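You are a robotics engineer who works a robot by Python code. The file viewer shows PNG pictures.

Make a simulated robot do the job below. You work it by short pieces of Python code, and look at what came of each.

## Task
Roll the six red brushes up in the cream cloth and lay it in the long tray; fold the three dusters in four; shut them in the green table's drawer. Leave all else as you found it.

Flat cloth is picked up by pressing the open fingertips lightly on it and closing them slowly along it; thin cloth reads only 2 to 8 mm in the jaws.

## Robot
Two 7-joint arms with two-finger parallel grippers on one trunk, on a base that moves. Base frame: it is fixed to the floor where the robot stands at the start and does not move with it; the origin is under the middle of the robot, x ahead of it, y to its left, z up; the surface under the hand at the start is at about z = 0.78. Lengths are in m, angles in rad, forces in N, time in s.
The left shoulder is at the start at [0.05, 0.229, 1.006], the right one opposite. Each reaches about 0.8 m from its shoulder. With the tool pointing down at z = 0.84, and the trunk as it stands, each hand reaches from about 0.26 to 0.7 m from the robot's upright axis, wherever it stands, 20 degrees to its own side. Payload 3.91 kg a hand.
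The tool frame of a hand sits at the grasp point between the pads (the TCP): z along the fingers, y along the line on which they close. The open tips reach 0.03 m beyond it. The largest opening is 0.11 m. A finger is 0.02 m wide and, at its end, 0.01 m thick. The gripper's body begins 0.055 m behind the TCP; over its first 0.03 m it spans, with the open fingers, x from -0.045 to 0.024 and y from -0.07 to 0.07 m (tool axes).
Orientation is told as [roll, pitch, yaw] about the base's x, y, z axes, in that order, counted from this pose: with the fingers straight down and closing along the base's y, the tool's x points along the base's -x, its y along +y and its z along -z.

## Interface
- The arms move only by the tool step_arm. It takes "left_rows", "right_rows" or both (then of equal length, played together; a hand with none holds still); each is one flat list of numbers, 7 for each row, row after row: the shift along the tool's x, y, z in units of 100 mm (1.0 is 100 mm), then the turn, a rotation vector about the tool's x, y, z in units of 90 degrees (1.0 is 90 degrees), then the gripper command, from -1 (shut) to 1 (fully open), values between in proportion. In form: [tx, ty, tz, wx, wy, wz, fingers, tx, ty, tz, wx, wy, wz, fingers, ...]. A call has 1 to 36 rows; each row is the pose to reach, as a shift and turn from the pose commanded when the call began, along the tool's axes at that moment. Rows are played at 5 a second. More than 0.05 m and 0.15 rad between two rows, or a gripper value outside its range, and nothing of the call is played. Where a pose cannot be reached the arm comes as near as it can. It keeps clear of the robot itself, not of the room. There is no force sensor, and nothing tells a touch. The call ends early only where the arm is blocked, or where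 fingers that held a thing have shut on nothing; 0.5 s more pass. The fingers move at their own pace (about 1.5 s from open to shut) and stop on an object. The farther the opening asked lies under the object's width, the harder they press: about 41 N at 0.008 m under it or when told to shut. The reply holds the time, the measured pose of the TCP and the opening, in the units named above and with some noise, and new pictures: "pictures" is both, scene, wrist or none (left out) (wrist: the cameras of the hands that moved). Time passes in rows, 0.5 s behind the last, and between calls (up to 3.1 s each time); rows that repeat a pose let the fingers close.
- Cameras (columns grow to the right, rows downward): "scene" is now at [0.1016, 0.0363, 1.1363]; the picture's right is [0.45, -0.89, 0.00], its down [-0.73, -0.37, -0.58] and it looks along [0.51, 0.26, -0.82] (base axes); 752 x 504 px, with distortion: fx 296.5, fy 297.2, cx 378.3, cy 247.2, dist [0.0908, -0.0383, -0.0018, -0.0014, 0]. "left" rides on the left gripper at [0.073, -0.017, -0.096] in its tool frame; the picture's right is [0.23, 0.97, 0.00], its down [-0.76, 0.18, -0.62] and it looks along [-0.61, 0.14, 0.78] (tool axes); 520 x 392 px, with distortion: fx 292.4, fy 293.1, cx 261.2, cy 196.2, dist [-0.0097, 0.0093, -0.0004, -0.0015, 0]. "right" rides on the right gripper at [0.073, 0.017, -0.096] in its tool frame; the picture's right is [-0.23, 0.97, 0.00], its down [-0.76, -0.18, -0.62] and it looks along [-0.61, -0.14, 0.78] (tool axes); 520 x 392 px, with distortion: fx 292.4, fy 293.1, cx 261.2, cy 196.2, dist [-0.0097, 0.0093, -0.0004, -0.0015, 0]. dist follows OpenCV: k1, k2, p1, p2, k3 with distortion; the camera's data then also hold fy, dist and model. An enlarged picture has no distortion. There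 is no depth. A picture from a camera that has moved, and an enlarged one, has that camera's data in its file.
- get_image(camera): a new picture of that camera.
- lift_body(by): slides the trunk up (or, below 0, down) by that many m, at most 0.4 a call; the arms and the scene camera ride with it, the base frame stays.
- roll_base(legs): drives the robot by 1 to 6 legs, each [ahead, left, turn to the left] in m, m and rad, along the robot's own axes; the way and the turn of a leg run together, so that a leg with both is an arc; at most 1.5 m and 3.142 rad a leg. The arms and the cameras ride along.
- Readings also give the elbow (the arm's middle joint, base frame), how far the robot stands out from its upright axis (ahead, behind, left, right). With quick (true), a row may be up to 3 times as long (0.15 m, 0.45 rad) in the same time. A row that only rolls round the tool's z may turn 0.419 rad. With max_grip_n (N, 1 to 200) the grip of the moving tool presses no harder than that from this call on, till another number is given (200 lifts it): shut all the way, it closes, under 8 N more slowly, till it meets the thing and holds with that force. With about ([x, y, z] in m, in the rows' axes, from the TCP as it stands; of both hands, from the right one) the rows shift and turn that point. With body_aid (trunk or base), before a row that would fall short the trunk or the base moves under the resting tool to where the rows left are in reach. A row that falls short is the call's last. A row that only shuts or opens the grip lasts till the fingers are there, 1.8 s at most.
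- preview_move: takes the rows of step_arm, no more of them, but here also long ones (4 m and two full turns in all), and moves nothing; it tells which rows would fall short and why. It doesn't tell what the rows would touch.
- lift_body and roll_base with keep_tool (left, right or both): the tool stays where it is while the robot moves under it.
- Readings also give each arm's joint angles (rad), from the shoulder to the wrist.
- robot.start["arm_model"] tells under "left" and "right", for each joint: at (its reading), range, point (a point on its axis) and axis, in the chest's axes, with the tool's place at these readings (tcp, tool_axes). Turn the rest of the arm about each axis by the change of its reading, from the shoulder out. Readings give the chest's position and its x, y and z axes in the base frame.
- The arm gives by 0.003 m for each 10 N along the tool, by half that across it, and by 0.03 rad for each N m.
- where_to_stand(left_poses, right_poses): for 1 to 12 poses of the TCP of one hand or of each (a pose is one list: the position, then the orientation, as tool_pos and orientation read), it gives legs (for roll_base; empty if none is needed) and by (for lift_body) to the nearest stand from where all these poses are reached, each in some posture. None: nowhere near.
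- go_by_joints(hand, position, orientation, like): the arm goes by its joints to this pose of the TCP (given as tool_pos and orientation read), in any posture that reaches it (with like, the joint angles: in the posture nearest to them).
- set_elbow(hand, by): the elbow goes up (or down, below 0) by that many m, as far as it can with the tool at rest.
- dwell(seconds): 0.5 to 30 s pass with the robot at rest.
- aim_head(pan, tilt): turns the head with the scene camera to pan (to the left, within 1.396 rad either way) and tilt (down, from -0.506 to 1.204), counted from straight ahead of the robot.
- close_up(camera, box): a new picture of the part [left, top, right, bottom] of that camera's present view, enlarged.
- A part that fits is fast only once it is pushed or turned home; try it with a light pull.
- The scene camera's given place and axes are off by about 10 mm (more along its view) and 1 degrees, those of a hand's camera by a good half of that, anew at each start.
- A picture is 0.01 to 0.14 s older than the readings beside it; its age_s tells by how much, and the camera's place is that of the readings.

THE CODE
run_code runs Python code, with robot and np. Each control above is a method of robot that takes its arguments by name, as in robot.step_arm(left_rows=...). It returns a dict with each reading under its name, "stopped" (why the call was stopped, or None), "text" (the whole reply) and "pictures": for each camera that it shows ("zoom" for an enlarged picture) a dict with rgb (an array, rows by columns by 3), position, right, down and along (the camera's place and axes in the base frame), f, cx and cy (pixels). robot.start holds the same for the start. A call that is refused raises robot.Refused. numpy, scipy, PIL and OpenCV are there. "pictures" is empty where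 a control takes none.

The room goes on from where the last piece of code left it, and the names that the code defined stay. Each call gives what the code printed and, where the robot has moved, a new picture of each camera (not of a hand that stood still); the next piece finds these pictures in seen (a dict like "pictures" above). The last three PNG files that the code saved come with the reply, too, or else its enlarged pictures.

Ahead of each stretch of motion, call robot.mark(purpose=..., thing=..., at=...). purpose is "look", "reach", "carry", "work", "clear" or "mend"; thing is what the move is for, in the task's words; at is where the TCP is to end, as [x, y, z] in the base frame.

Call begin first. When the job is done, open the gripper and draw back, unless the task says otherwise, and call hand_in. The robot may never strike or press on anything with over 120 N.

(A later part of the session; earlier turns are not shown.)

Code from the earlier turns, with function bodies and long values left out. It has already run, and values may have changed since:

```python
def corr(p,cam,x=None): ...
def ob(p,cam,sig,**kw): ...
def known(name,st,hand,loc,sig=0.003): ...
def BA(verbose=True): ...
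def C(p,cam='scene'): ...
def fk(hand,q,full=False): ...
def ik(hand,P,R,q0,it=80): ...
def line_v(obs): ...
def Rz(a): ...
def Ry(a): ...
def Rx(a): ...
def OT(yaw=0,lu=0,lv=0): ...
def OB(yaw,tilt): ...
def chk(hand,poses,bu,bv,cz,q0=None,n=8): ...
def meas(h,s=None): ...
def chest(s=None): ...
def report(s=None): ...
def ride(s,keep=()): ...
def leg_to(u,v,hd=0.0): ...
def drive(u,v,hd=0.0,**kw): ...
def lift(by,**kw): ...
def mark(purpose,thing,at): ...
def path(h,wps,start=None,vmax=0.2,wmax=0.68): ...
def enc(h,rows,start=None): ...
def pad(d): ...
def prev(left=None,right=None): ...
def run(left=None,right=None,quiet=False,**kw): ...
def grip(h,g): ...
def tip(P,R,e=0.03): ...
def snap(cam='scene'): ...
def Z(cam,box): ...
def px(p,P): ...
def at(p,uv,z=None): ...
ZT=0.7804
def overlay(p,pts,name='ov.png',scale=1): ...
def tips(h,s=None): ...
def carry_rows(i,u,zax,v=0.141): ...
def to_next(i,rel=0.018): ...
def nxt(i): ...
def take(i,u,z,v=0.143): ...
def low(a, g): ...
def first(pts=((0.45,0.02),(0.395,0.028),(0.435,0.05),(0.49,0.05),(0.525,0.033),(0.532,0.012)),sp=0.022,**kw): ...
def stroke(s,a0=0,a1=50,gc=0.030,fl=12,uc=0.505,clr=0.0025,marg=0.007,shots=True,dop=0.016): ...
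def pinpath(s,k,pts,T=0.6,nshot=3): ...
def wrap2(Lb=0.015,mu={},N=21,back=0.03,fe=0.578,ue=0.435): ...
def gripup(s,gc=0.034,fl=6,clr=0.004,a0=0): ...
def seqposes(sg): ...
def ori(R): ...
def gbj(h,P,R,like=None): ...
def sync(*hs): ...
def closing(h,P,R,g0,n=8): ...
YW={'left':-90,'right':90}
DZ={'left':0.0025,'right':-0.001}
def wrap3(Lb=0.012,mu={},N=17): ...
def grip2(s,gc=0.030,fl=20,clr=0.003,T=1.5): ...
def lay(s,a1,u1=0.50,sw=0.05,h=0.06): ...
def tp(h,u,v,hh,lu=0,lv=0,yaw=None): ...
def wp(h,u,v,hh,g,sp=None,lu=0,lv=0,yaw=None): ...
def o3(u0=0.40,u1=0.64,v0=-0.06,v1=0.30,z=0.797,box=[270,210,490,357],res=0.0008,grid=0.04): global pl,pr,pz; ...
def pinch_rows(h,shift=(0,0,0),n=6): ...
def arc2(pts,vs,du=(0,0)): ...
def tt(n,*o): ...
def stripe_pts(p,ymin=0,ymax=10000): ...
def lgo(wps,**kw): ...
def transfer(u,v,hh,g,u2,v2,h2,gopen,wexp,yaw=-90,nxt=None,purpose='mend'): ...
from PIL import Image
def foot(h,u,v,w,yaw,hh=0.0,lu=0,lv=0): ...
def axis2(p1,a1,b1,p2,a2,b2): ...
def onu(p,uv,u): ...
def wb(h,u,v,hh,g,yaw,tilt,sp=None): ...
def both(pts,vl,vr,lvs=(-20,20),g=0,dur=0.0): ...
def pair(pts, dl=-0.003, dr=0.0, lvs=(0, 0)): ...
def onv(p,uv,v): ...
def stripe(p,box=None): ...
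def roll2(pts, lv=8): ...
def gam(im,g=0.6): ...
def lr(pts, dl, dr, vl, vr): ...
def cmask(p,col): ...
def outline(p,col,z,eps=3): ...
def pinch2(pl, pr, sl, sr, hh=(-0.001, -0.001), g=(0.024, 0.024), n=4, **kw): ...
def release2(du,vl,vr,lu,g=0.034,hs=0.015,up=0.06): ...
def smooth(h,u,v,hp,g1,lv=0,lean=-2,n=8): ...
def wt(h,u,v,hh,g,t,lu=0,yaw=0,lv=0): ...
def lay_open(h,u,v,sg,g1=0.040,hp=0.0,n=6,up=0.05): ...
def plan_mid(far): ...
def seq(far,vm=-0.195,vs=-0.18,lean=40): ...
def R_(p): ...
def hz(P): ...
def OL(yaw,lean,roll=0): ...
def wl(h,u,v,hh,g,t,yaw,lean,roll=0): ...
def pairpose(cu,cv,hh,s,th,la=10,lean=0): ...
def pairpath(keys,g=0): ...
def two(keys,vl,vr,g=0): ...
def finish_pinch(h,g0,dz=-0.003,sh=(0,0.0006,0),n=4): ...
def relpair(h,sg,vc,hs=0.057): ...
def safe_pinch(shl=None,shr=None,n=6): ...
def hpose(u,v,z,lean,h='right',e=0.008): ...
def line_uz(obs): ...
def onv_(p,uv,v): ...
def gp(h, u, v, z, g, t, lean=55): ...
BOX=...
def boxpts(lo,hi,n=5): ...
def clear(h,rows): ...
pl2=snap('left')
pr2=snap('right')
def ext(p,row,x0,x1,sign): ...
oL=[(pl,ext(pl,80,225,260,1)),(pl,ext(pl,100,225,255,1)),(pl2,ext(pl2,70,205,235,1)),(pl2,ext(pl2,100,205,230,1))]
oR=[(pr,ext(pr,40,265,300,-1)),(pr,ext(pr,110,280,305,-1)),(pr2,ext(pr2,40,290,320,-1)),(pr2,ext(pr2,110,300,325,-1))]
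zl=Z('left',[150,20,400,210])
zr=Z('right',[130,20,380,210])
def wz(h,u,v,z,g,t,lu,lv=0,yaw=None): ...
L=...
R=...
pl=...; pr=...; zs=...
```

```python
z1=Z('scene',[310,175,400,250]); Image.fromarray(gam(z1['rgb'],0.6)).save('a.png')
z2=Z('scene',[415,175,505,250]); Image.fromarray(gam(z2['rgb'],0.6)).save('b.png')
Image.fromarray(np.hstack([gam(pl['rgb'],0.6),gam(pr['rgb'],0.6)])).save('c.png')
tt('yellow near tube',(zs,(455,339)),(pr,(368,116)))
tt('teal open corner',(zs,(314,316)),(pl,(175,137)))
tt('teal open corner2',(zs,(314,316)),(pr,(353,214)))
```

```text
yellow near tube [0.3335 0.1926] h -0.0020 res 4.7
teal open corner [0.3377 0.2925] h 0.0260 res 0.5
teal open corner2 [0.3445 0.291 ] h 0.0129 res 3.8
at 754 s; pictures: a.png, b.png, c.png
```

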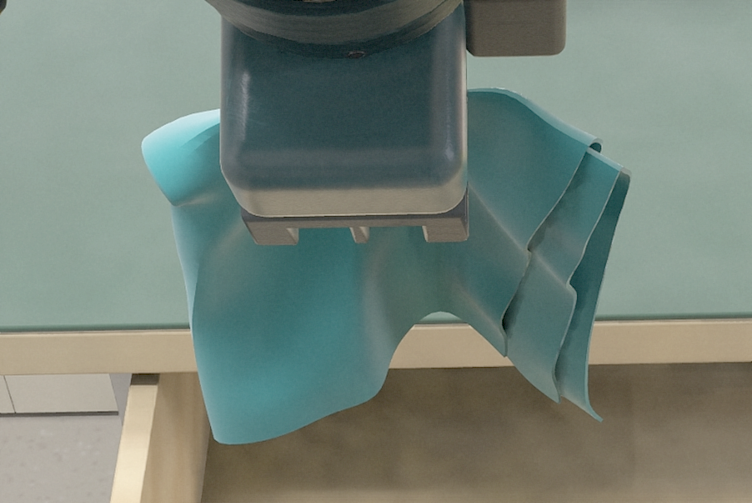

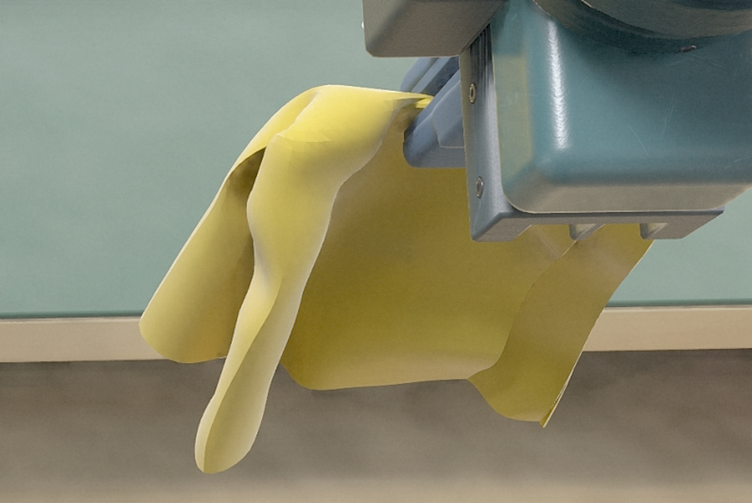

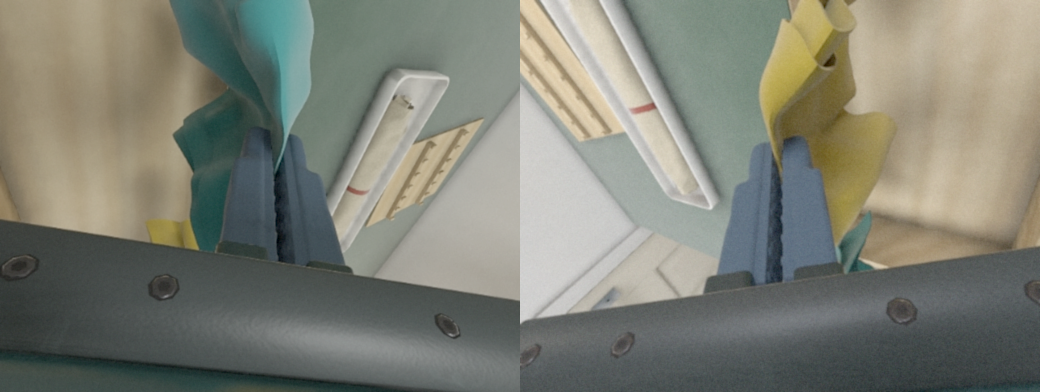

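```python
zr=Z('right',[320,170,520,290]); Image.fromarray(gam(zr['rgb'],0.6)).save('a.png')
zl=Z('left',[0,120,200,250]); Image.fromarray(gam(zl['rgb'],0.6)).save('b.png')
z3=Z('scene',[285,235,385,345]); Image.fromarray(gam(z3['rgb'],0.8)).save('c.png')
```

```text
at 754 s; pictures: a.png, b.png, c.png
```

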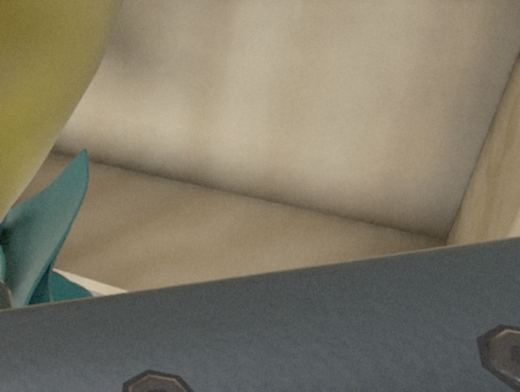

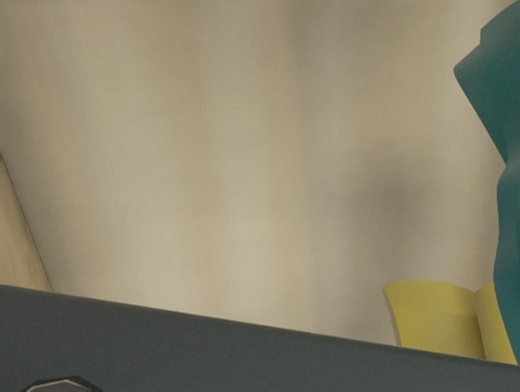

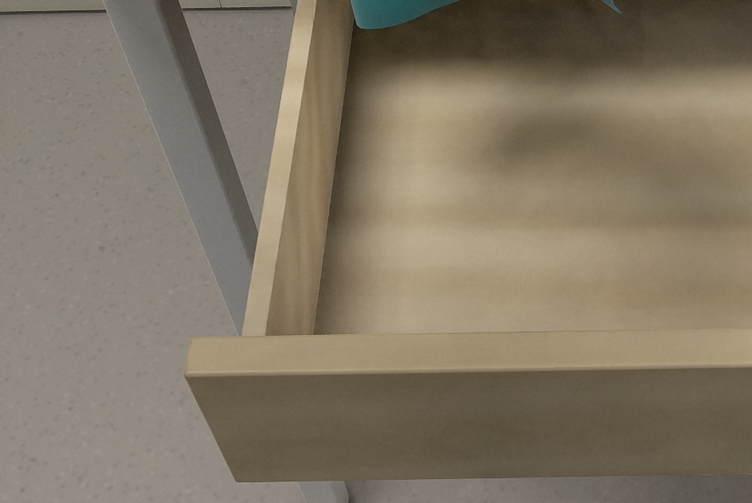

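```python
def line_vz(obs):
    A=[];b=[]
    for p,uv in obs:
        P0=at(p,uv,0.5); P1=at(p,uv,0.7); d=(P1-P0)[[1,2]]; n=np.array([-d[1],d[0]])/np.linalg.norm(d)
        A.append(n); b.append(n@P0[[1,2]])
    A=np.array(A);b=np.array(b); x=np.linalg.lstsq(A,b,rcond=None)[0]; return x.round(4),(A@x-b).round(4)
x,e=line_vz([(zr,(100,160)),(zr,(250,196)),(zr,(440,241)),(z3,(314,332)),(z3,(335,165)),(z3,(353,30))]); print('floor/left wall',x,e)
print('wall top inner',line_vz([(zr,(60,270)),(zr,(125,290)),(z3,(266,335)),(z3,(315,5))]))
print('front junction',at(zr,(448,243),x[1]),at(zr,(517,62),x[1]),at(zl,(50,288),x[1]+0.004),at(zl,(2,160),x[1]+0.004))
for zz in (0.75,0.755,0.7605): print(zz,at(z3,(186,377),zz).round(4),at(z3,(191,339),zz).round(4))
```

```text
floor/left wall [0.4456 0.6453] [-0.002   0.0001  0.0019 -0.      0.0002 -0.0002]
wall top inner (array([0.4452, 0.7372]), array([-0.0001,  0.0001, -0.0004,  0.0004]))
front junction [0.2046 0.4484 0.6453] [0.2045 0.3276 0.6453] [0.2042 0.0923 0.6493] [0.2043 0.1687 0.6493]
0.75 [0.1949 0.4709 0.75  ] [0.2119 0.4718 0.75  ]
0.755 [0.1922 0.4693 0.755 ] [0.2091 0.4702 0.755 ]
0.7605 [0.1893 0.4675 0.7605] [0.206  0.4684 0.7605]
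at 754 s; pictures: none, as the robot has not moved
```

```python
BOX['floor']=([0.207,-0.21,0.65],[0.6,0.44,0.668]); BOX['top']=([0.404,-0.347,0.755],[1.087,0.57,0.7804])
def wr(h,u,v,z,g,t,rho,lean):
    R=Rz(rho)@OT(YW[h],lean,0); return (tip([u,v,z+DZ[h]],R),R,g,('t',t))
R=path('right',[wr('right',0.308,0.152,0.865,0,1.1,34,33),wr('right',0.293,0.148,0.803,0,0.9,60,33),wr('right',0.293,0.105,0.780,0,0.6,62,34),wr('right',0.294,0.058,0.760,0,0.6,68,35),wr('right',0.296,0.016,0.730,0,0.6,76,35),wr('right',0.297,-0.018,0.695,0,0.8,79,35)])
clear('right',R)
if prev(None,R):
    mark('carry','yellow duster',R[-1][0])
    run(None,R)
    zs=Z('scene',[400,225,600,320]); Image.fromarray(gam(zs['rgb'],0.8)).save('a.png')
```

```text
right {('b', 'panel'): (0.0176, 17), ('f', 'floor'): (0.0213, 22), ('c', 'top'): (0.0233, 22), ('w', 'panel'): (0.0271, 22)}
23 rows: right hand would fall short: row 23 (row 23: joint 7 at its end (1 is at the shoulder); short by 0.005 m and 0.0 rad; another posture of the arm reaches the last pose; with body_aid the robot looks for a place from which the rows are in reach)
at 754 s; pictures: scene
```

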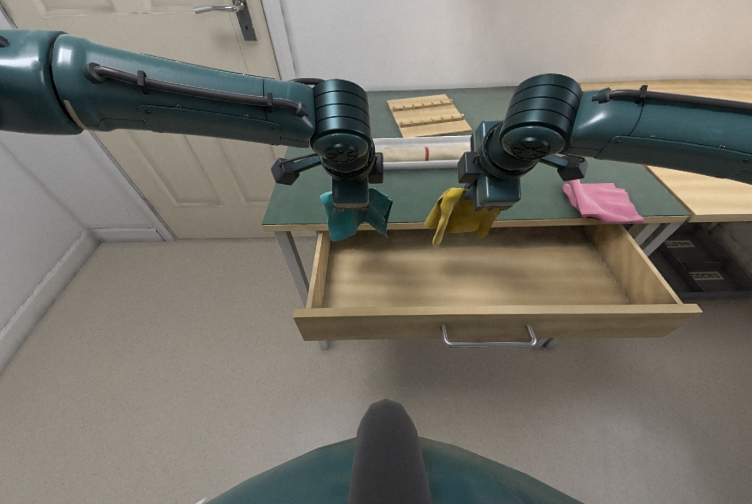

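```python
R=path('right',[wr('right',0.310,0.152,0.865,0,1.1,34,33),wr('right',0.297,0.148,0.803,0,0.9,60,33),wr('right',0.298,0.105,0.780,0,0.6,63,34),wr('right',0.300,0.058,0.760,0,0.6,67,34),wr('right',0.302,0.018,0.730,0,0.6,70,34),wr('right',0.303,-0.014,0.695,0,0.8,71,33)])
clear('right',R)
if prev(None,R):
    mark('carry','yellow duster',R[-1][0])
    run(None,R)
    zs=Z('scene',[400,225,600,320]); Image.fromarray(gam(zs['rgb'],0.8)).save('a.png')
```

```text
right {('b', 'panel'): (0.0122, 22), ('f', 'floor'): (0.0216, 22), ('w', 'panel'): (0.0267, 22), ('c', 'top'): (0.0282, 22)}
23 rows: every row is in reach
left tcp [0.3296 0.3488 0.9323] tip [0.3454 0.3488 0.9068] err mm [ 0.5 -1.2 -0.6] deg [-0.   0.2  0. ] w 0.0034 q [ 1.82  0.34 -1.9   1.74  1.19 -1.21 -0.06]
right tcp [ 0.2973 -0.0296  0.7192] tip [ 0.3028 -0.0141  0.6942] err mm [-0.4 -0.2  0. ] deg [ 0.3 -0.3 -0.1] w 0.0031 q [ 1.06  1.04 -1.57  1.28  2.1  -0.84 -2.93]
chest [-0.1988  0.3091  1.1043] t 759.2
at 759 s; pictures: scene, right, a.png
```

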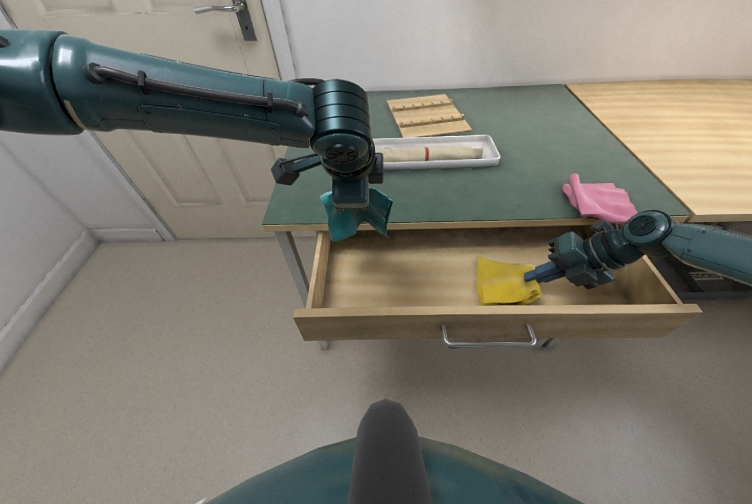

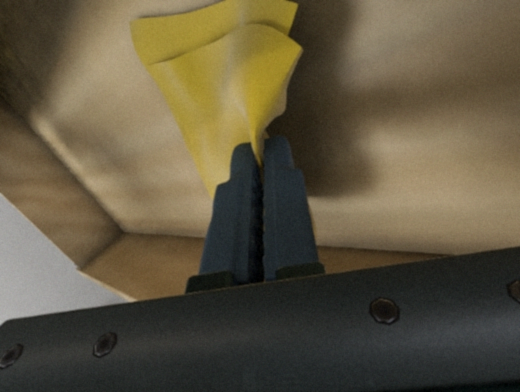

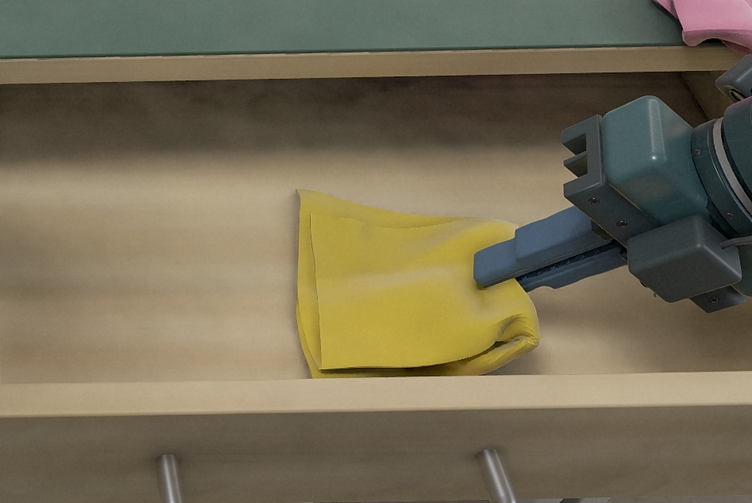

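```python
pr=snap('right')
tt('corner inner',(zs,(298,190)),(pr,(131,21)))
tt('corner outer',(zs,(311,213)),(pr,(145,65)))
```

```text
corner inner [0.3985 0.0678] h -0.1215 res 2.8
corner outer [0.3729 0.0677] h -0.1121 res 2.5
at 759 s; pictures: none, as the robot has not moved
```

```python
BOX['floor']=([0.207,-0.21,0.65],[0.6,0.44,0.664])
R=path('right',[wr('right',0.303,-0.019,0.683,0,0.5,70,33),wr('right',0.304,-0.018,0.684,0.026,0.7,70,33),wr('right',0.304,-0.046,0.694,0.028,0.6,68,31),wr('right',0.305,-0.05,0.75,0.034,0.6,56,28),wr('right',0.30,-0.03,0.83,0.04,0.9,28,32)])
L=path('left',[wr('left',0.318,0.25,0.885,0,1.2,-36,33),wr('left',0.303,0.17,0.84,0,1.1,-70,33),wr('left',0.301,0.162,0.795,0,0.5,-76,33),wr('left',0.301,0.20,0.772,0,0.55,-78,34),wr('left',0.301,0.24,0.752,0,0.55,-80,34),wr('left',0.301,0.275,0.722,0,0.55,-82,32),wr('left',0.301,0.303,0.686,0,0.8,-83,30)])
clear('right',R); clear('left',L)
mark('clear','yellow duster',R[-1][0])
if prev(None,R):
    run(None,R)
    zs=Z('scene',[400,225,600,320]); Image.fromarray(gam(zs['rgb'],0.8)).save('a.png')
    prev(L,None)
```

```text
right {('f', 'floor'): (0.0077, 5), ('b', 'panel'): (0.0078, 2), ('w', 'panel'): (0.0154, 2), ('c', 'top'): (0.027, 5)}
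left {('c', 'top'): (0.0124, 26), ('b', 'wl'): (0.0114, 26), ('f', 'floor'): (0.017, 26)}
17 rows: every row is in reach
left tcp [0.3297 0.3487 0.9323] tip [0.3455 0.3487 0.9068] err mm [ 0.6 -1.3 -0.6] deg [-0.   0.2  0. ] w 0.0034 q [ 1.82  0.34 -1.9   1.74  1.19 -1.21 -0.06]
right tcp [ 0.2855 -0.0387  0.855 ] tip [ 0.2997 -0.0311  0.8297] err mm [-0.5 -1.3  0.6] deg [ 0.3 -0.2 -0.2] w 0.0405 q [ 1.38  1.36 -1.64  1.88  1.42 -0.78 -1.5 ]
chest [-0.1987  0.3091  1.1043] t 763.3
27 rows: every row is in reach
at 763 s; pictures: scene, right, a.png
```

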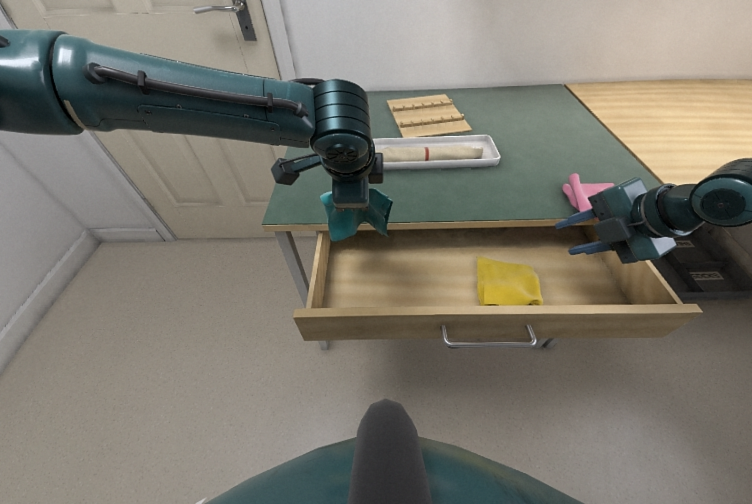

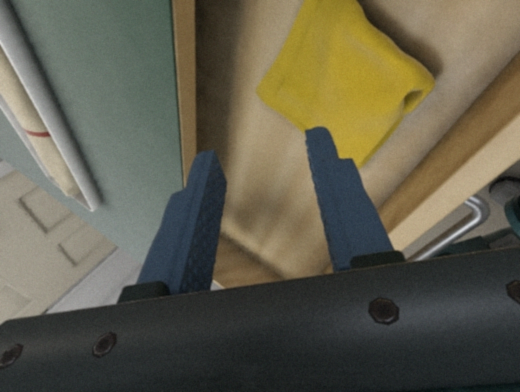

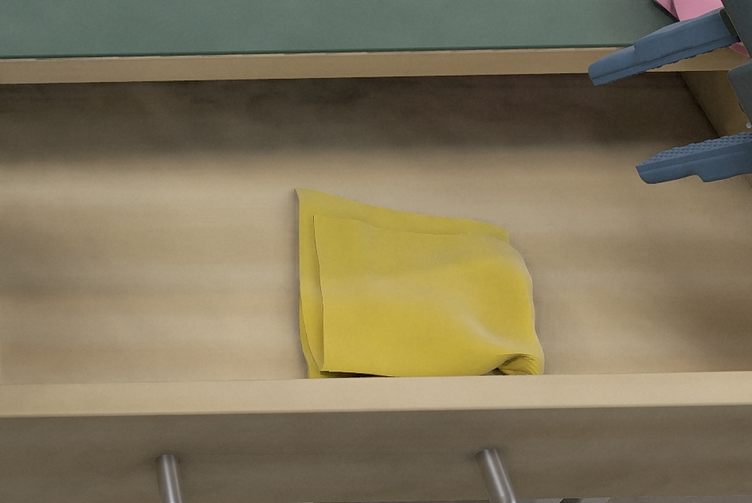

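```python
L=path('left',[wr('left',0.318,0.25,0.885,0,1.2,-36,33),wr('left',0.302,0.168,0.84,0,1.1,-70,33),wr('left',0.300,0.158,0.795,0,0.5,-75,33),wr('left',0.300,0.196,0.772,0,0.55,-77,34),wr('left',0.300,0.236,0.750,0,0.55,-78,34),wr('left',0.300,0.270,0.720,0,0.55,-79,32),wr('left',0.300,0.298,0.684,0,0.8,-79,30)])
clear('left',L)
if prev(L,None):
    mark('carry','teal duster',L[-1][0])
    run(L,None)
    zs=Z('scene',[320,225,520,320]); Image.fromarray(gam(zs['rgb'],0.8)).save('a.png')
```

```text
left {('b', 'panel'): (0.0248, 26), ('c', 'top'): (0.0175, 26), ('f', 'floor'): (0.015, 26), ('b', 'wl'): (0.0146, 26), ('w', 'panel'): (0.0298, 26)}
27 rows: every row is in reach
left tcp [0.2962 0.3113 0.712 ] tip [0.299  0.2965 0.6861] err mm [-1.  -1.4 -0.5] deg [-0.2  0.1 -0.1] w 0.0034 q [ 1.28  0.36 -1.88  1.34  1.64 -0.63 -2.06]
right tcp [ 0.2854 -0.0381  0.8542] tip [ 0.2996 -0.0304  0.8289] err mm [-0.5 -0.6 -0.2] deg [ 0.4 -0.2 -0. ] w 0.0405 q [ 1.37  1.35 -1.64  1.88  1.42 -0.77 -1.5 ]
chest [-0.1988  0.3092  1.1043] t 769.3
at 769 s; pictures: scene, left, a.png
```

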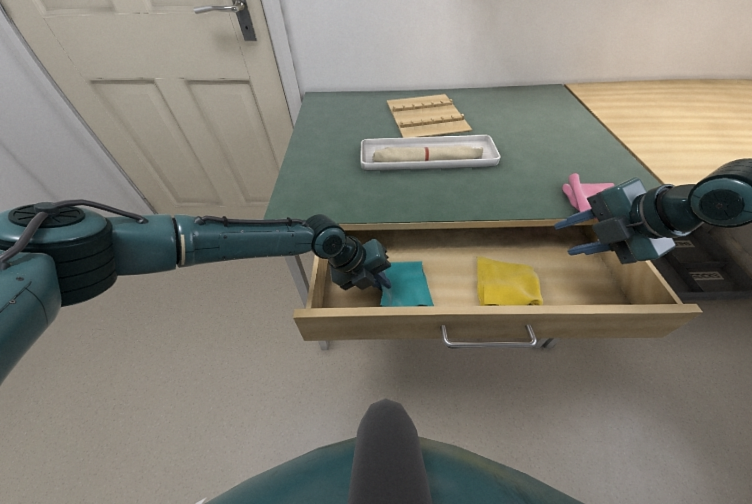

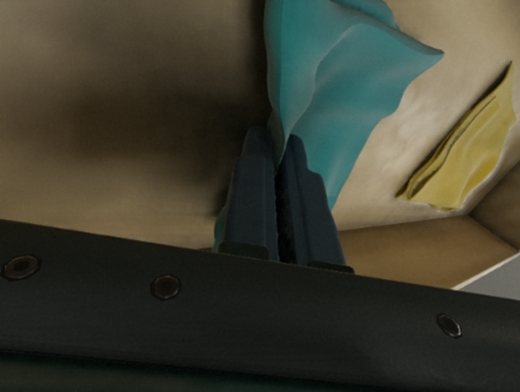

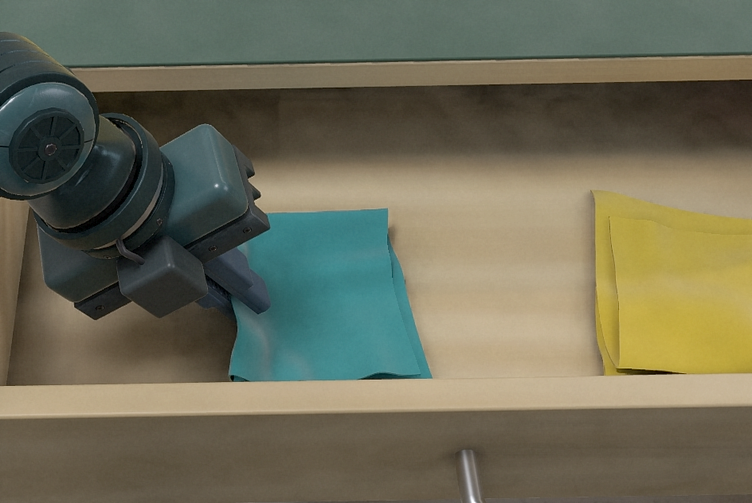

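```python
L=path('left',[wr('left',0.300,0.297,0.684,0.026,0.7,-79,29),wr('left',0.299,0.322,0.696,0.028,0.7,-77,17),wr('left',0.30,0.33,0.76,0.034,0.6,-64,14),wr('left',0.30,0.35,0.85,0.04,1.0,-30,28),wr('left',0.30,0.36,0.86,0.04,0.9,0,40)])
R=path('right',[wr('right',0.30,0.0,0.85,0.04,1.0,0,42)])
clear('left',L)
if prev(L,None):
    mark('clear','teal duster',L[-1][0])
    run(L,None)
    zs=Z('scene',[340,235,560,320]); Image.fromarray(gam(zs['rgb'],0.8)).save('a.png')
    print(outline(zs,'teal',0.667,3)); print(outline(zs,'yellow',0.667,3))
```

```text
left {('f', 'floor'): (0.0092, 3), ('b', 'panel'): (0.025, 0), ('b', 'wl'): (0.0158, 0), ('c', 'top'): (0.0173, 2)}
20 rows: every row is in reach
left tcp [0.2806 0.3583 0.8857] tip [0.2998 0.3583 0.8627] err mm [-0.1 -1.7  0.2] deg [-0.1  0.1  0.3] w 0.0388 q [ 1.68  0.4  -1.93  2.    0.81 -1.33  0.23]
right tcp [ 0.2855 -0.038   0.8543] tip [ 0.2996 -0.0304  0.829 ] err mm [-0.5 -0.5 -0.1] deg [ 0.4 -0.2 -0.2] w 0.0405 q [ 1.38  1.36 -1.64  1.88  1.42 -0.78 -1.5 ]
chest [-0.199   0.3093  1.1038] t 773.8
[((284, 193), [0.386, 0.2089]), ((193, 202), [0.3795, 0.2736]), ((140, 213), [0.3706, 0.3111]), ((107, 213), [0.3712, 0.3342]), ((102, 225), [0.3608, 0.3376]), ((102, 264), [0.3283, 0.3373]), ((116, 351), [0.262, 0.3278]), ((258, 350), [0.2609, 0.2385]), ((274, 345), [0.2642, 0.2281]), ((325, 348), [0.2614, 0.1963]), ((298, 249), [0.3375, 0.2046]), ((285, 218), [0.3639, 0.2106])]
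[((477, 181), [0.3935, 0.0708]), ((476, 295), [0.2984, 0.0931]), ((485, 346), [0.2608, 0.096]), ((510, 346), [0.2605, 0.0804]), ((507, 341), [0.2641, 0.0814]), ((552, 345), [0.2606, 0.0541]), ((650, 343), [0.2608, -0.0073]), ((648, 339), [0.2637, -0.007]), ((652, 336), [0.2658, -0.0103]), ((662, 343), [0.2607, -0.0148]), ((693, 342), [0.261, -0.0343]), ((682, 261), [0.322, -0.0492]), ((652, 228), [0.3495, -0.0385]), ((654, 222), [0.3546, -0.0416]), ((663, 225), [0.3519, -0.0469]), ((661, 215), [0.3604, -0.0484]), ((636, 206), [0.3686, -0.0339]), ((565, 198), [0.3768, 0.0131]), ((490, 179), [0.3951, 0.0612])]
at 774 s; pictures: scene, left, a.png
```

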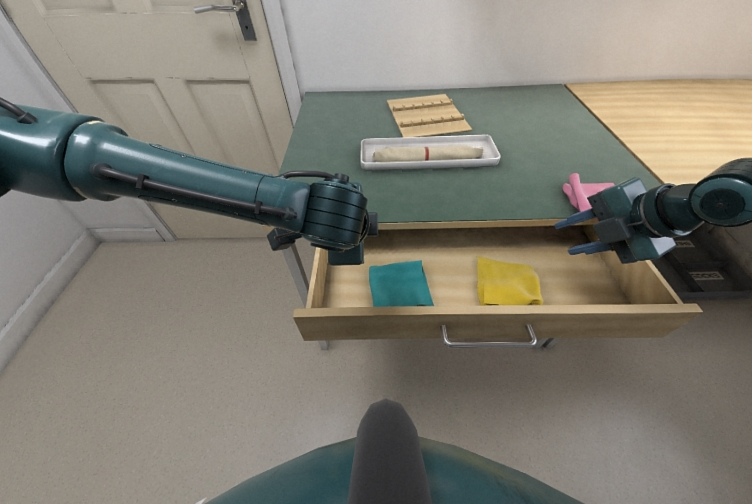

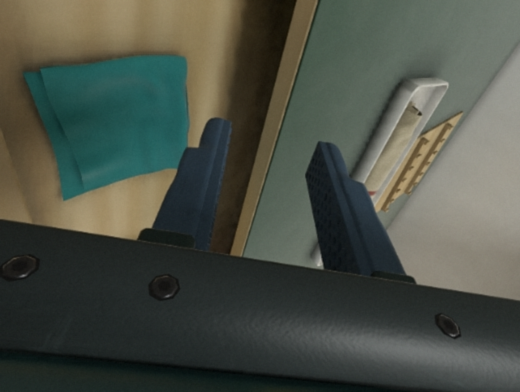

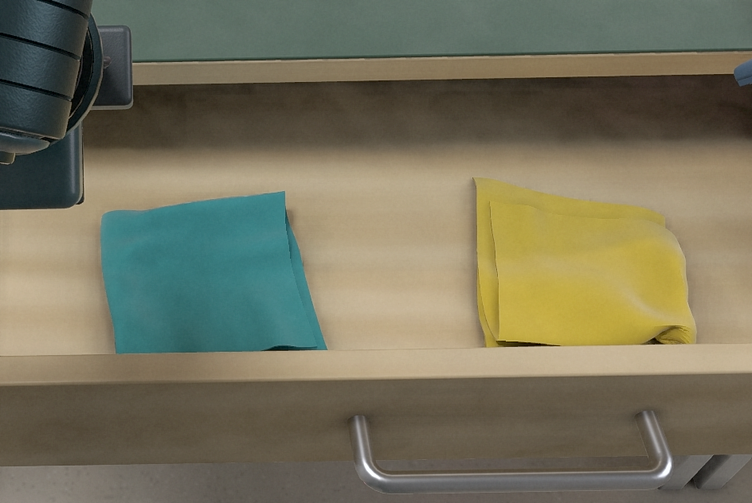

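```python
mark('reach','pink duster',[0.28,-0.02,0.885])
drive(-0.20,-0.07)
zs=Z('scene',[380,165,500,245]); Image.fromarray(gam(zs['rgb'],0.8)).save('a.png')
print(outline(zs,'pink',ZT+0.004,3))
zw=Z('scene',[400,225,520,345]); Image.fromarray(gam(zw['rgb'],0.8)).save('b.png')
```

```text
left tcp [ 0.2804 -0.0239  0.8857] tip [ 0.2996 -0.0238  0.8627] err mm [ 0.1 -1.9  0.5] deg [-0.   0.1  0.2] w 0.0388 q [ 1.69  0.4  -1.93  2.    0.82 -1.33  0.23]
right tcp [ 0.2859 -0.4196  0.8543] tip [ 0.3   -0.412  0.829] err mm [-0.2 -0.2  0.4] deg [ 0.4 -0.2 -0.1] w 0.0405 q [ 1.38  1.36 -1.64  1.88  1.42 -0.78 -1.5 ]
chest [-0.1994 -0.0736  1.1035] t 777.5
[((163, 92), [0.5532, -0.1396]), ((150, 147), [0.5183, -0.1321]), ((128, 144), [0.5204, -0.1236]), ((118, 153), [0.515, -0.1195]), ((113, 202), [0.4857, -0.116]), ((122, 235), [0.4667, -0.1183]), ((123, 276), [0.4441, -0.1174]), ((113, 331), [0.4153, -0.1123]), ((116, 343), [0.4092, -0.113]), ((141, 357), [0.402, -0.1214]), ((153, 356), [0.4023, -0.1256]), ((154, 351), [0.4048, -0.1261]), ((147, 352), [0.4044, -0.1236]), ((149, 344), [0.4084, -0.1246]), ((180, 345), [0.4076, -0.1354]), ((260, 389), [0.3852, -0.161]), ((322, 393), [0.3827, -0.1819]), ((457, 392), [0.382, -0.2278]), ((463, 388), [0.3838, -0.2302]), ((463, 378), [0.3886, -0.231]), ((478, 378), [0.3885, -0.2361]), ((470, 301), [0.4272, -0.2402]), ((479, 219), [0.4717, -0.2514]), ((466, 217), [0.473, -0.2468]), ((483, 185), [0.4914, -0.2564]), ((441, 177), [0.4966, -0.2414]), ((434, 146), [0.5154, -0.2418]), ((237, 145), [0.5185, -0.1659]), ((219, 131), [0.5274, -0.1597]), ((211, 105), [0.5441, -0.158]), ((200, 90), [0.5541, -0.1544]), ((178, 84), [0.5583, -0.1459])]
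at 777 s; pictures: scene, right, left, a.png, b.png
```

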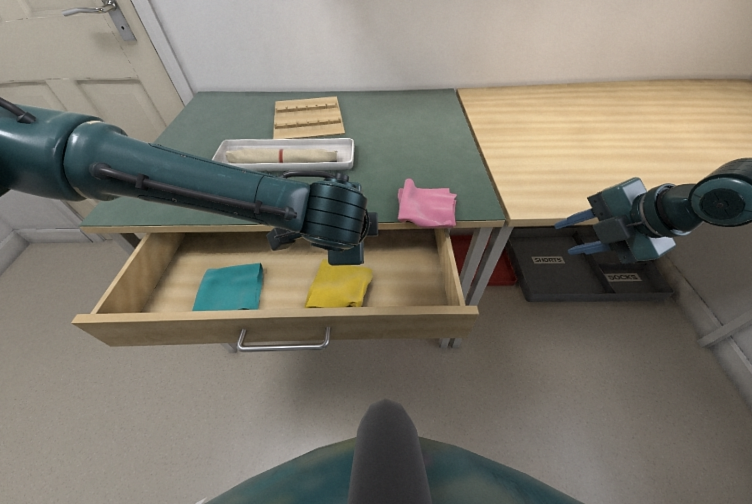

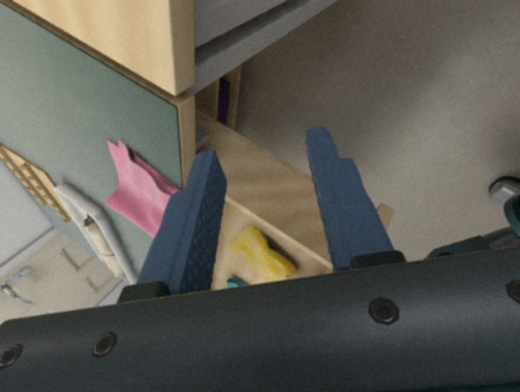

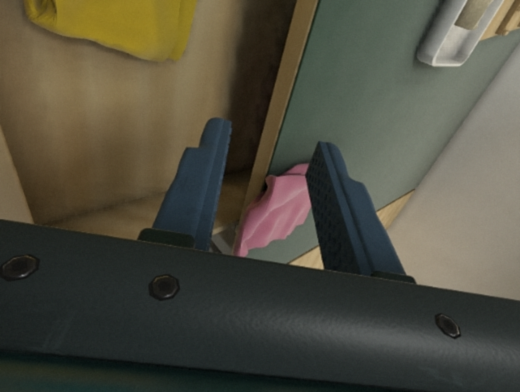

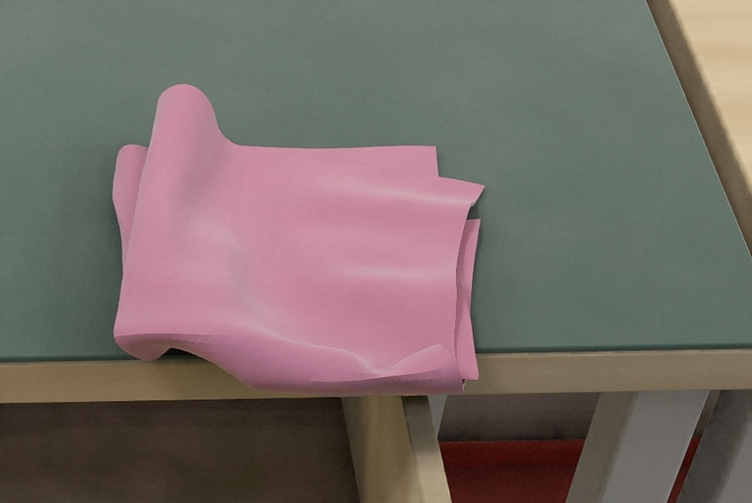

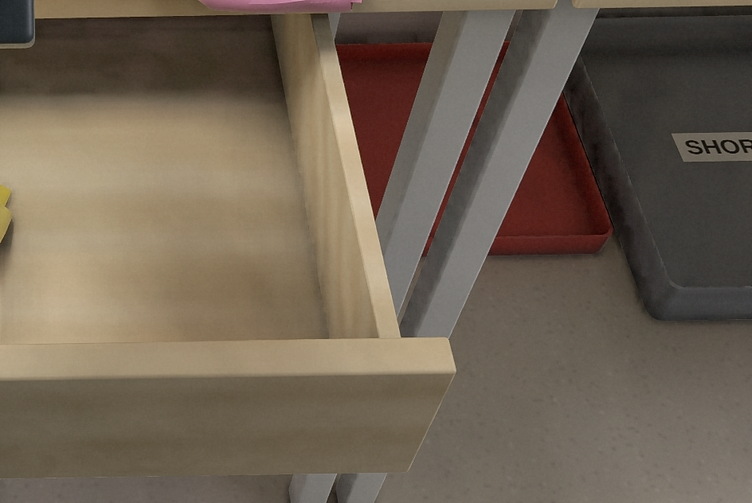

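```python
print('right wall',at(zw,(379,337),0.748).round(4),at(zw,(310,15),0.748).round(4),'junction',at(zw,(328,338),0.663).round(4))
L=path('left',[gp('left',0.335,-0.13,0.81,0.042,0.9,lean=50),gp('left',0.365,-0.186,0.772,0.044,0.7),gp('left',0.399,-0.186,0.769,0.044,0.7)])
clear('left',L)
if prev(L,None):
    mark('reach','pink duster',L[-1][0])
    run(L,None)
    zl=Z('left',[150,20,400,260]); Image.fromarray(gam(zl['rgb'])).save('b.png')
    zr=Z('right',[80,110,230,260]); Image.fromarray(gam(zr['rgb'])).save('a.png')
```

```text
right wall [ 0.2142 -0.2191  0.748 ] [ 0.415 -0.219  0.748] junction [ 0.2626 -0.2177  0.663 ]
left {('f', 'wr'): (0.0145, 11), ('b', 'wr'): (0.0214, 11), ('f', 'top'): (0.005, 11)}
12 rows: every row is in reach
left tcp [ 0.3869 -0.1869  0.8078] tip [ 0.4115 -0.1869  0.7905] err mm [-0.1 -0.9  1.1] deg [-0.1  0.1  0.1] w 0.0449 q [ 1.4  -0.22 -2.02  1.06  0.55 -1.12  0.24]
right tcp [ 0.2862 -0.4192  0.8546] tip [ 0.3003 -0.4115  0.8293] err mm [0.1 0.3 0.7] deg [ 0.4 -0.2 -0.1] w 0.0405 q [ 1.38  1.36 -1.63  1.88  1.42 -0.78 -1.5 ]
chest [-0.1993 -0.0729  1.103 ] t 780.4
at 780 s; pictures: scene, left, b.png, a.png
```

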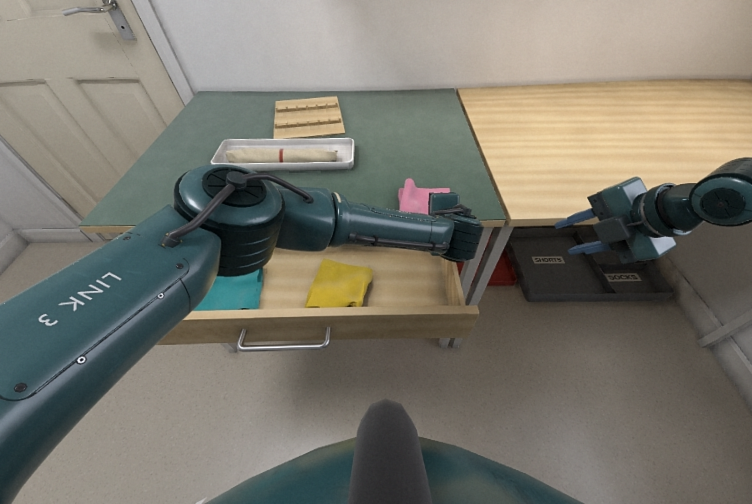

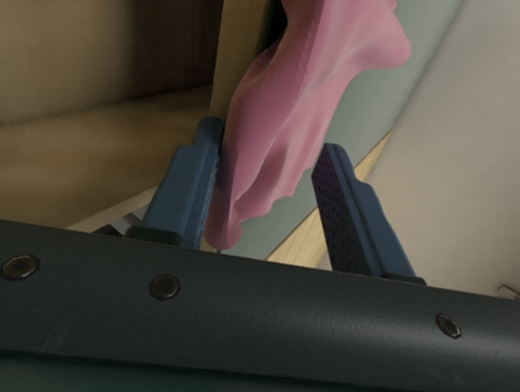

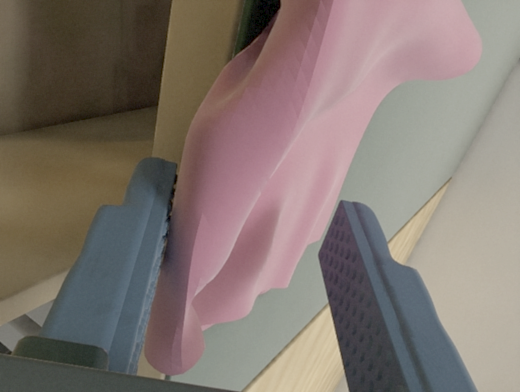

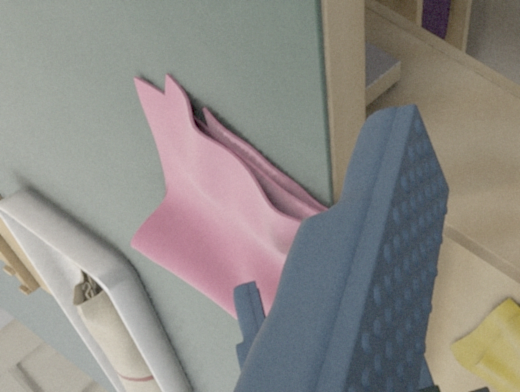

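```python
L=path('left',[gp('left',0.402,-0.186,0.7745,0.040,0.4),gp('left',0.4025,-0.186,0.778,0.018,0.6),gp('left',0.404,-0.186,0.7815,0.0,0.7)])
L+=[L[-1]]*2
run(L,None)
zl=Z('left',[150,0,400,220]); Image.fromarray(gam(zl['rgb'])).save('b.png')
```

```text
left tcp [ 0.3809 -0.1862  0.8037] tip [ 0.4056 -0.1861  0.7867] err mm [ 1.5 -0.2  2.5] deg [ 0.  -0.4  0.3] w 0.0031 q [ 1.39 -0.22 -2.02  1.09  0.52 -1.14  0.26]
right tcp [ 0.2862 -0.4193  0.8546] tip [ 0.3003 -0.4116  0.8293] err mm [0.  0.2 0.7] deg [ 0.4 -0.2 -0.1] w 0.0405 q [ 1.38  1.36 -1.63  1.88  1.42 -0.78 -1.5 ]
chest [-0.1994 -0.0728  1.103 ] t 782.6
at 783 s; pictures: scene, left, b.png
```

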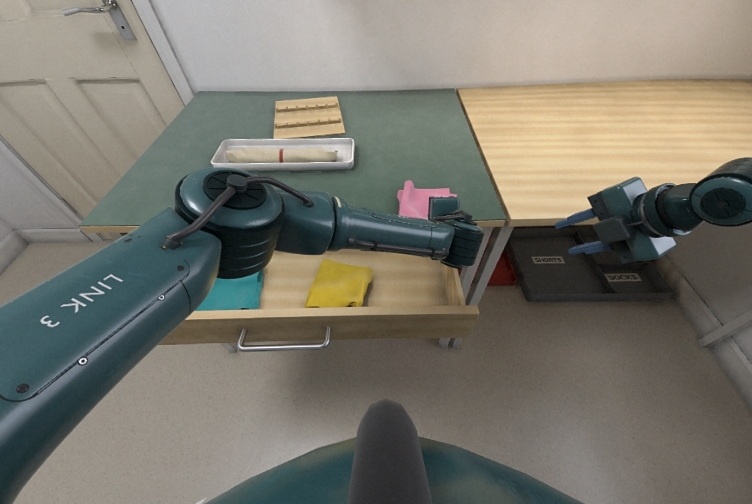

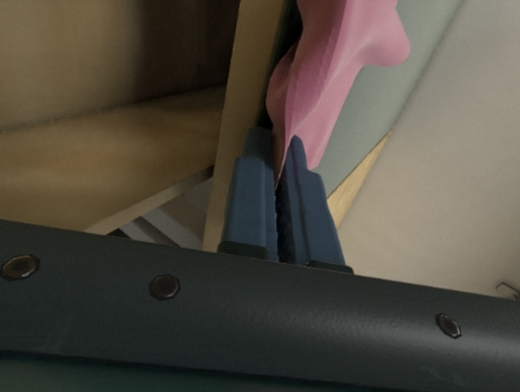

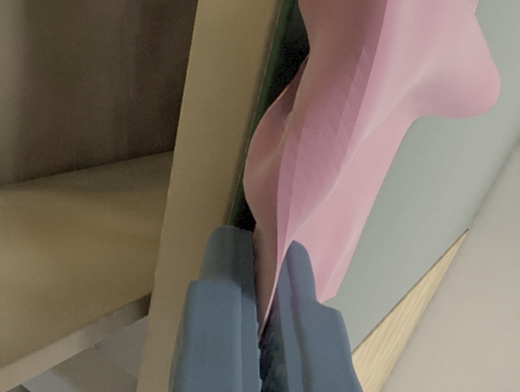

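```python
mark('carry','pink duster',[0.33,-0.12,0.93])
L=path('left',[wz('left',0.408,-0.186,0.81,0,0.6,53),wz('left',0.405,-0.182,0.875,0,0.7,45),wz('left',0.38,-0.16,0.915,0,0.7,36)])
if prev(L,None):
    run(L,None)
    z1=Z('scene',[385,160,495,255]); Image.fromarray(gam(z1['rgb'],0.7)).save('a.png')
    pr=snap('right'); Image.fromarray(gam(Z('right',[0,100,260,330])['rgb'],0.7)).save('b.png')
```

```text
10 rows: every row is in reach
left tcp [ 0.3629 -0.1609  0.9427] tip [ 0.3806 -0.1609  0.9185] err mm [ 0.5 -0.9  0.9] deg [-0.1 -0.2  0. ] w 0.0031 q [ 1.66 -0.04 -1.72  1.3   1.07 -1.33 -0.13]
right tcp [ 0.2862 -0.4195  0.8544] tip [ 0.3003 -0.4118  0.8291] err mm [ 0.1 -0.1  0.5] deg [ 0.4 -0.2 -0.1] w 0.0405 q [ 1.38  1.36 -1.64  1.88  1.42 -0.78 -1.5 ]
chest [-0.1992 -0.0729  1.1037] t 785.1
at 787 s; pictures: scene, left, a.png, b.png
```

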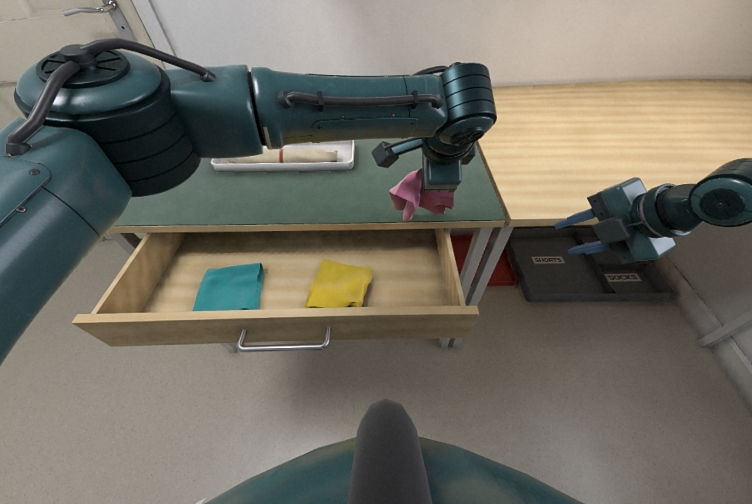

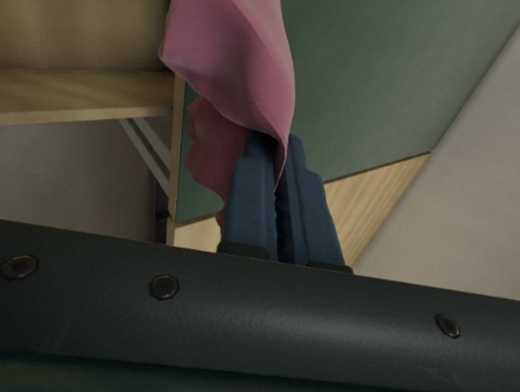

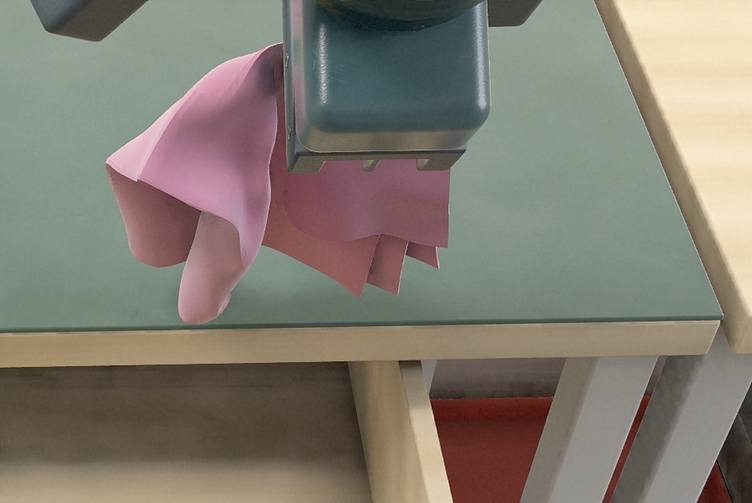

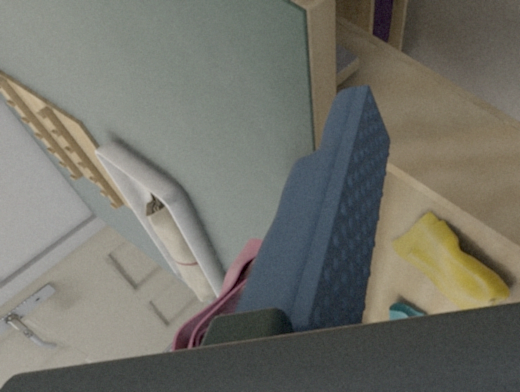

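```python
L=path('left',[wr('left',0.325,-0.14,0.925,0,1.3,45,20),wr('left',0.298,-0.14,0.90,0,1.3,90,0)])
L2=path('left',[wr('left',0.295,-0.16,0.83,0,0.6,90,-5),wr('left',0.295,-0.2,0.795,0,0.6,90,-10),wr('left',0.315,-0.15,0.765,0,0.6,90,-22),wr('left',0.325,-0.105,0.73,0,0.6,90,-30),wr('left',0.325,-0.07,0.69,0,0.6,90,-32)],start=L[-1])
BOX['wr']=([0.207,-0.231,0.662],[0.6,-0.218,0.752])
clear('left',L+L2)
if prev(L+L2,None):
    run(L,None)
    z1=Z('scene',[375,185,485,290]); Image.fromarray(gam(z1['rgb'],0.7)).save('a.png')
    pr=snap('right'); Image.fromarray(gam(Z('right',[140,150,420,330])['rgb'],0.7)).save('b.png')
```

```text
left {('f', 'floor'): (0.0207, 27), ('w', 'top'): (0.0291, 27), ('c', 'panel'): (0.0284, 27)}
28 rows: every row is in reach
left tcp [ 0.2984 -0.1412  0.9326] tip [ 0.2983 -0.1412  0.9026] err mm [ 0.4 -1.2  0.1] deg [-0.   0.2  0.2] w 0.0031 q [ 1.51 -0.05 -1.41  1.12  1.44 -1.69  1.15]
right tcp [ 0.2862 -0.4192  0.8545] tip [ 0.3003 -0.4115  0.8292] err mm [0.1 0.3 0.6] deg [ 0.4 -0.2 -0.1] w 0.0405 q [ 1.37  1.35 -1.64  1.88  1.42 -0.77 -1.5 ]
chest [-0.1993 -0.0729  1.105 ] t 789.6
at 791 s; pictures: scene, left, a.png, b.png
```

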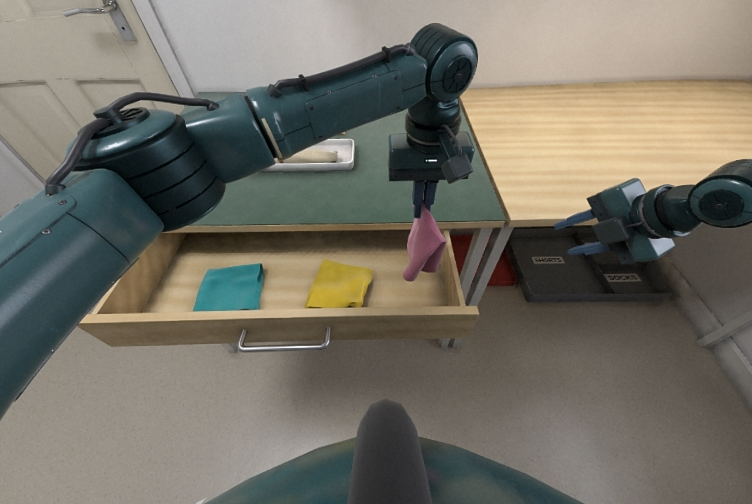

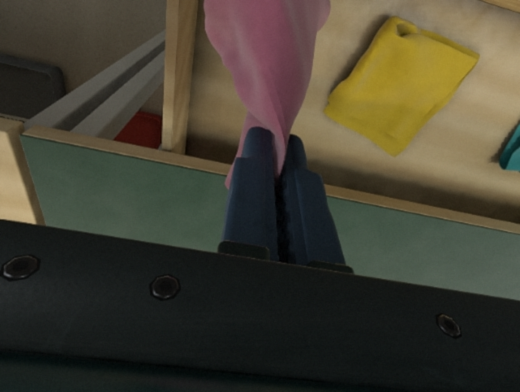

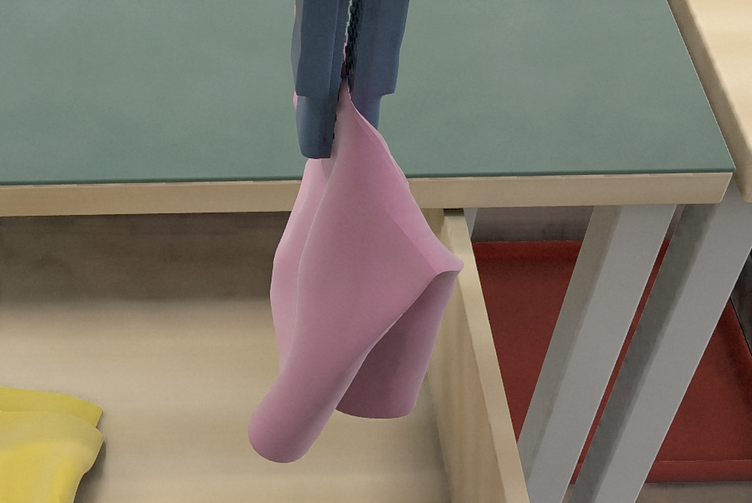

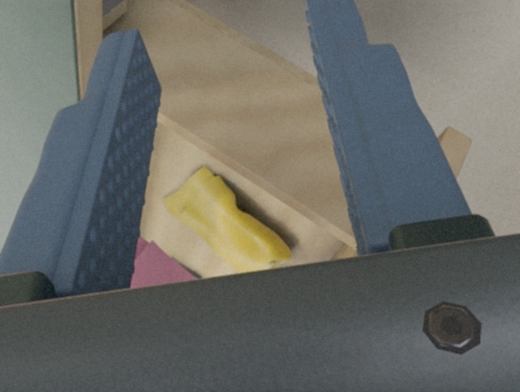

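```python
print([at(z1,(278,460),zz).round(3) for zz in (0.765,0.78)],[at(z1,(460,265),zz).round(3) for zz in (0.84,0.86)])
L=path('left',[wr('left',0.295,-0.155,0.845,0,0.6,90,-9),wr('left',0.293,-0.197,0.808,0,0.7,90,-20),wr('left',0.310,-0.178,0.785,0,0.5,90,-25),wr('left',0.325,-0.14,0.763,0,0.55,90,-30),wr('left',0.328,-0.10,0.728,0,0.6,90,-32),wr('left',0.328,-0.069,0.692,0,0.8,90,-32)])
clear('left',L)
if prev(L,None):
    mark('carry','pink duster',L[-1][0])
    run(L,None)
    z1=Z('scene',[345,230,475,320]); Image.fromarray(gam(z1['rgb'],0.7)).save('a.png')
```

```text
[array([ 0.26 , -0.126,  0.765]), array([ 0.249, -0.125,  0.78 ])] [array([ 0.296, -0.194,  0.84 ]), array([ 0.278, -0.188,  0.86 ])]
left {('w', 'top'): (0.0263, 18), ('f', 'floor'): (0.0227, 18)}
19 rows: every row is in reach
left tcp [ 0.3277 -0.0554  0.7202] tip [ 0.3277 -0.0713  0.6947] err mm [-0.3 -2.3  0.3] deg [ 0.1  0.1 -0. ] w 0.0031 q [ 0.99  0.32 -1.29  1.12  1.5  -1.04  0.6 ]
right tcp [ 0.2862 -0.4193  0.8545] tip [ 0.3003 -0.4116  0.8292] err mm [0.  0.2 0.6] deg [ 0.4 -0.2 -0.1] w 0.0405 q [ 1.38  1.36 -1.64  1.88  1.42 -0.78 -1.5 ]
chest [-0.1991 -0.0729  1.1038] t 797.1
at 797 s; pictures: scene, left, a.png
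```

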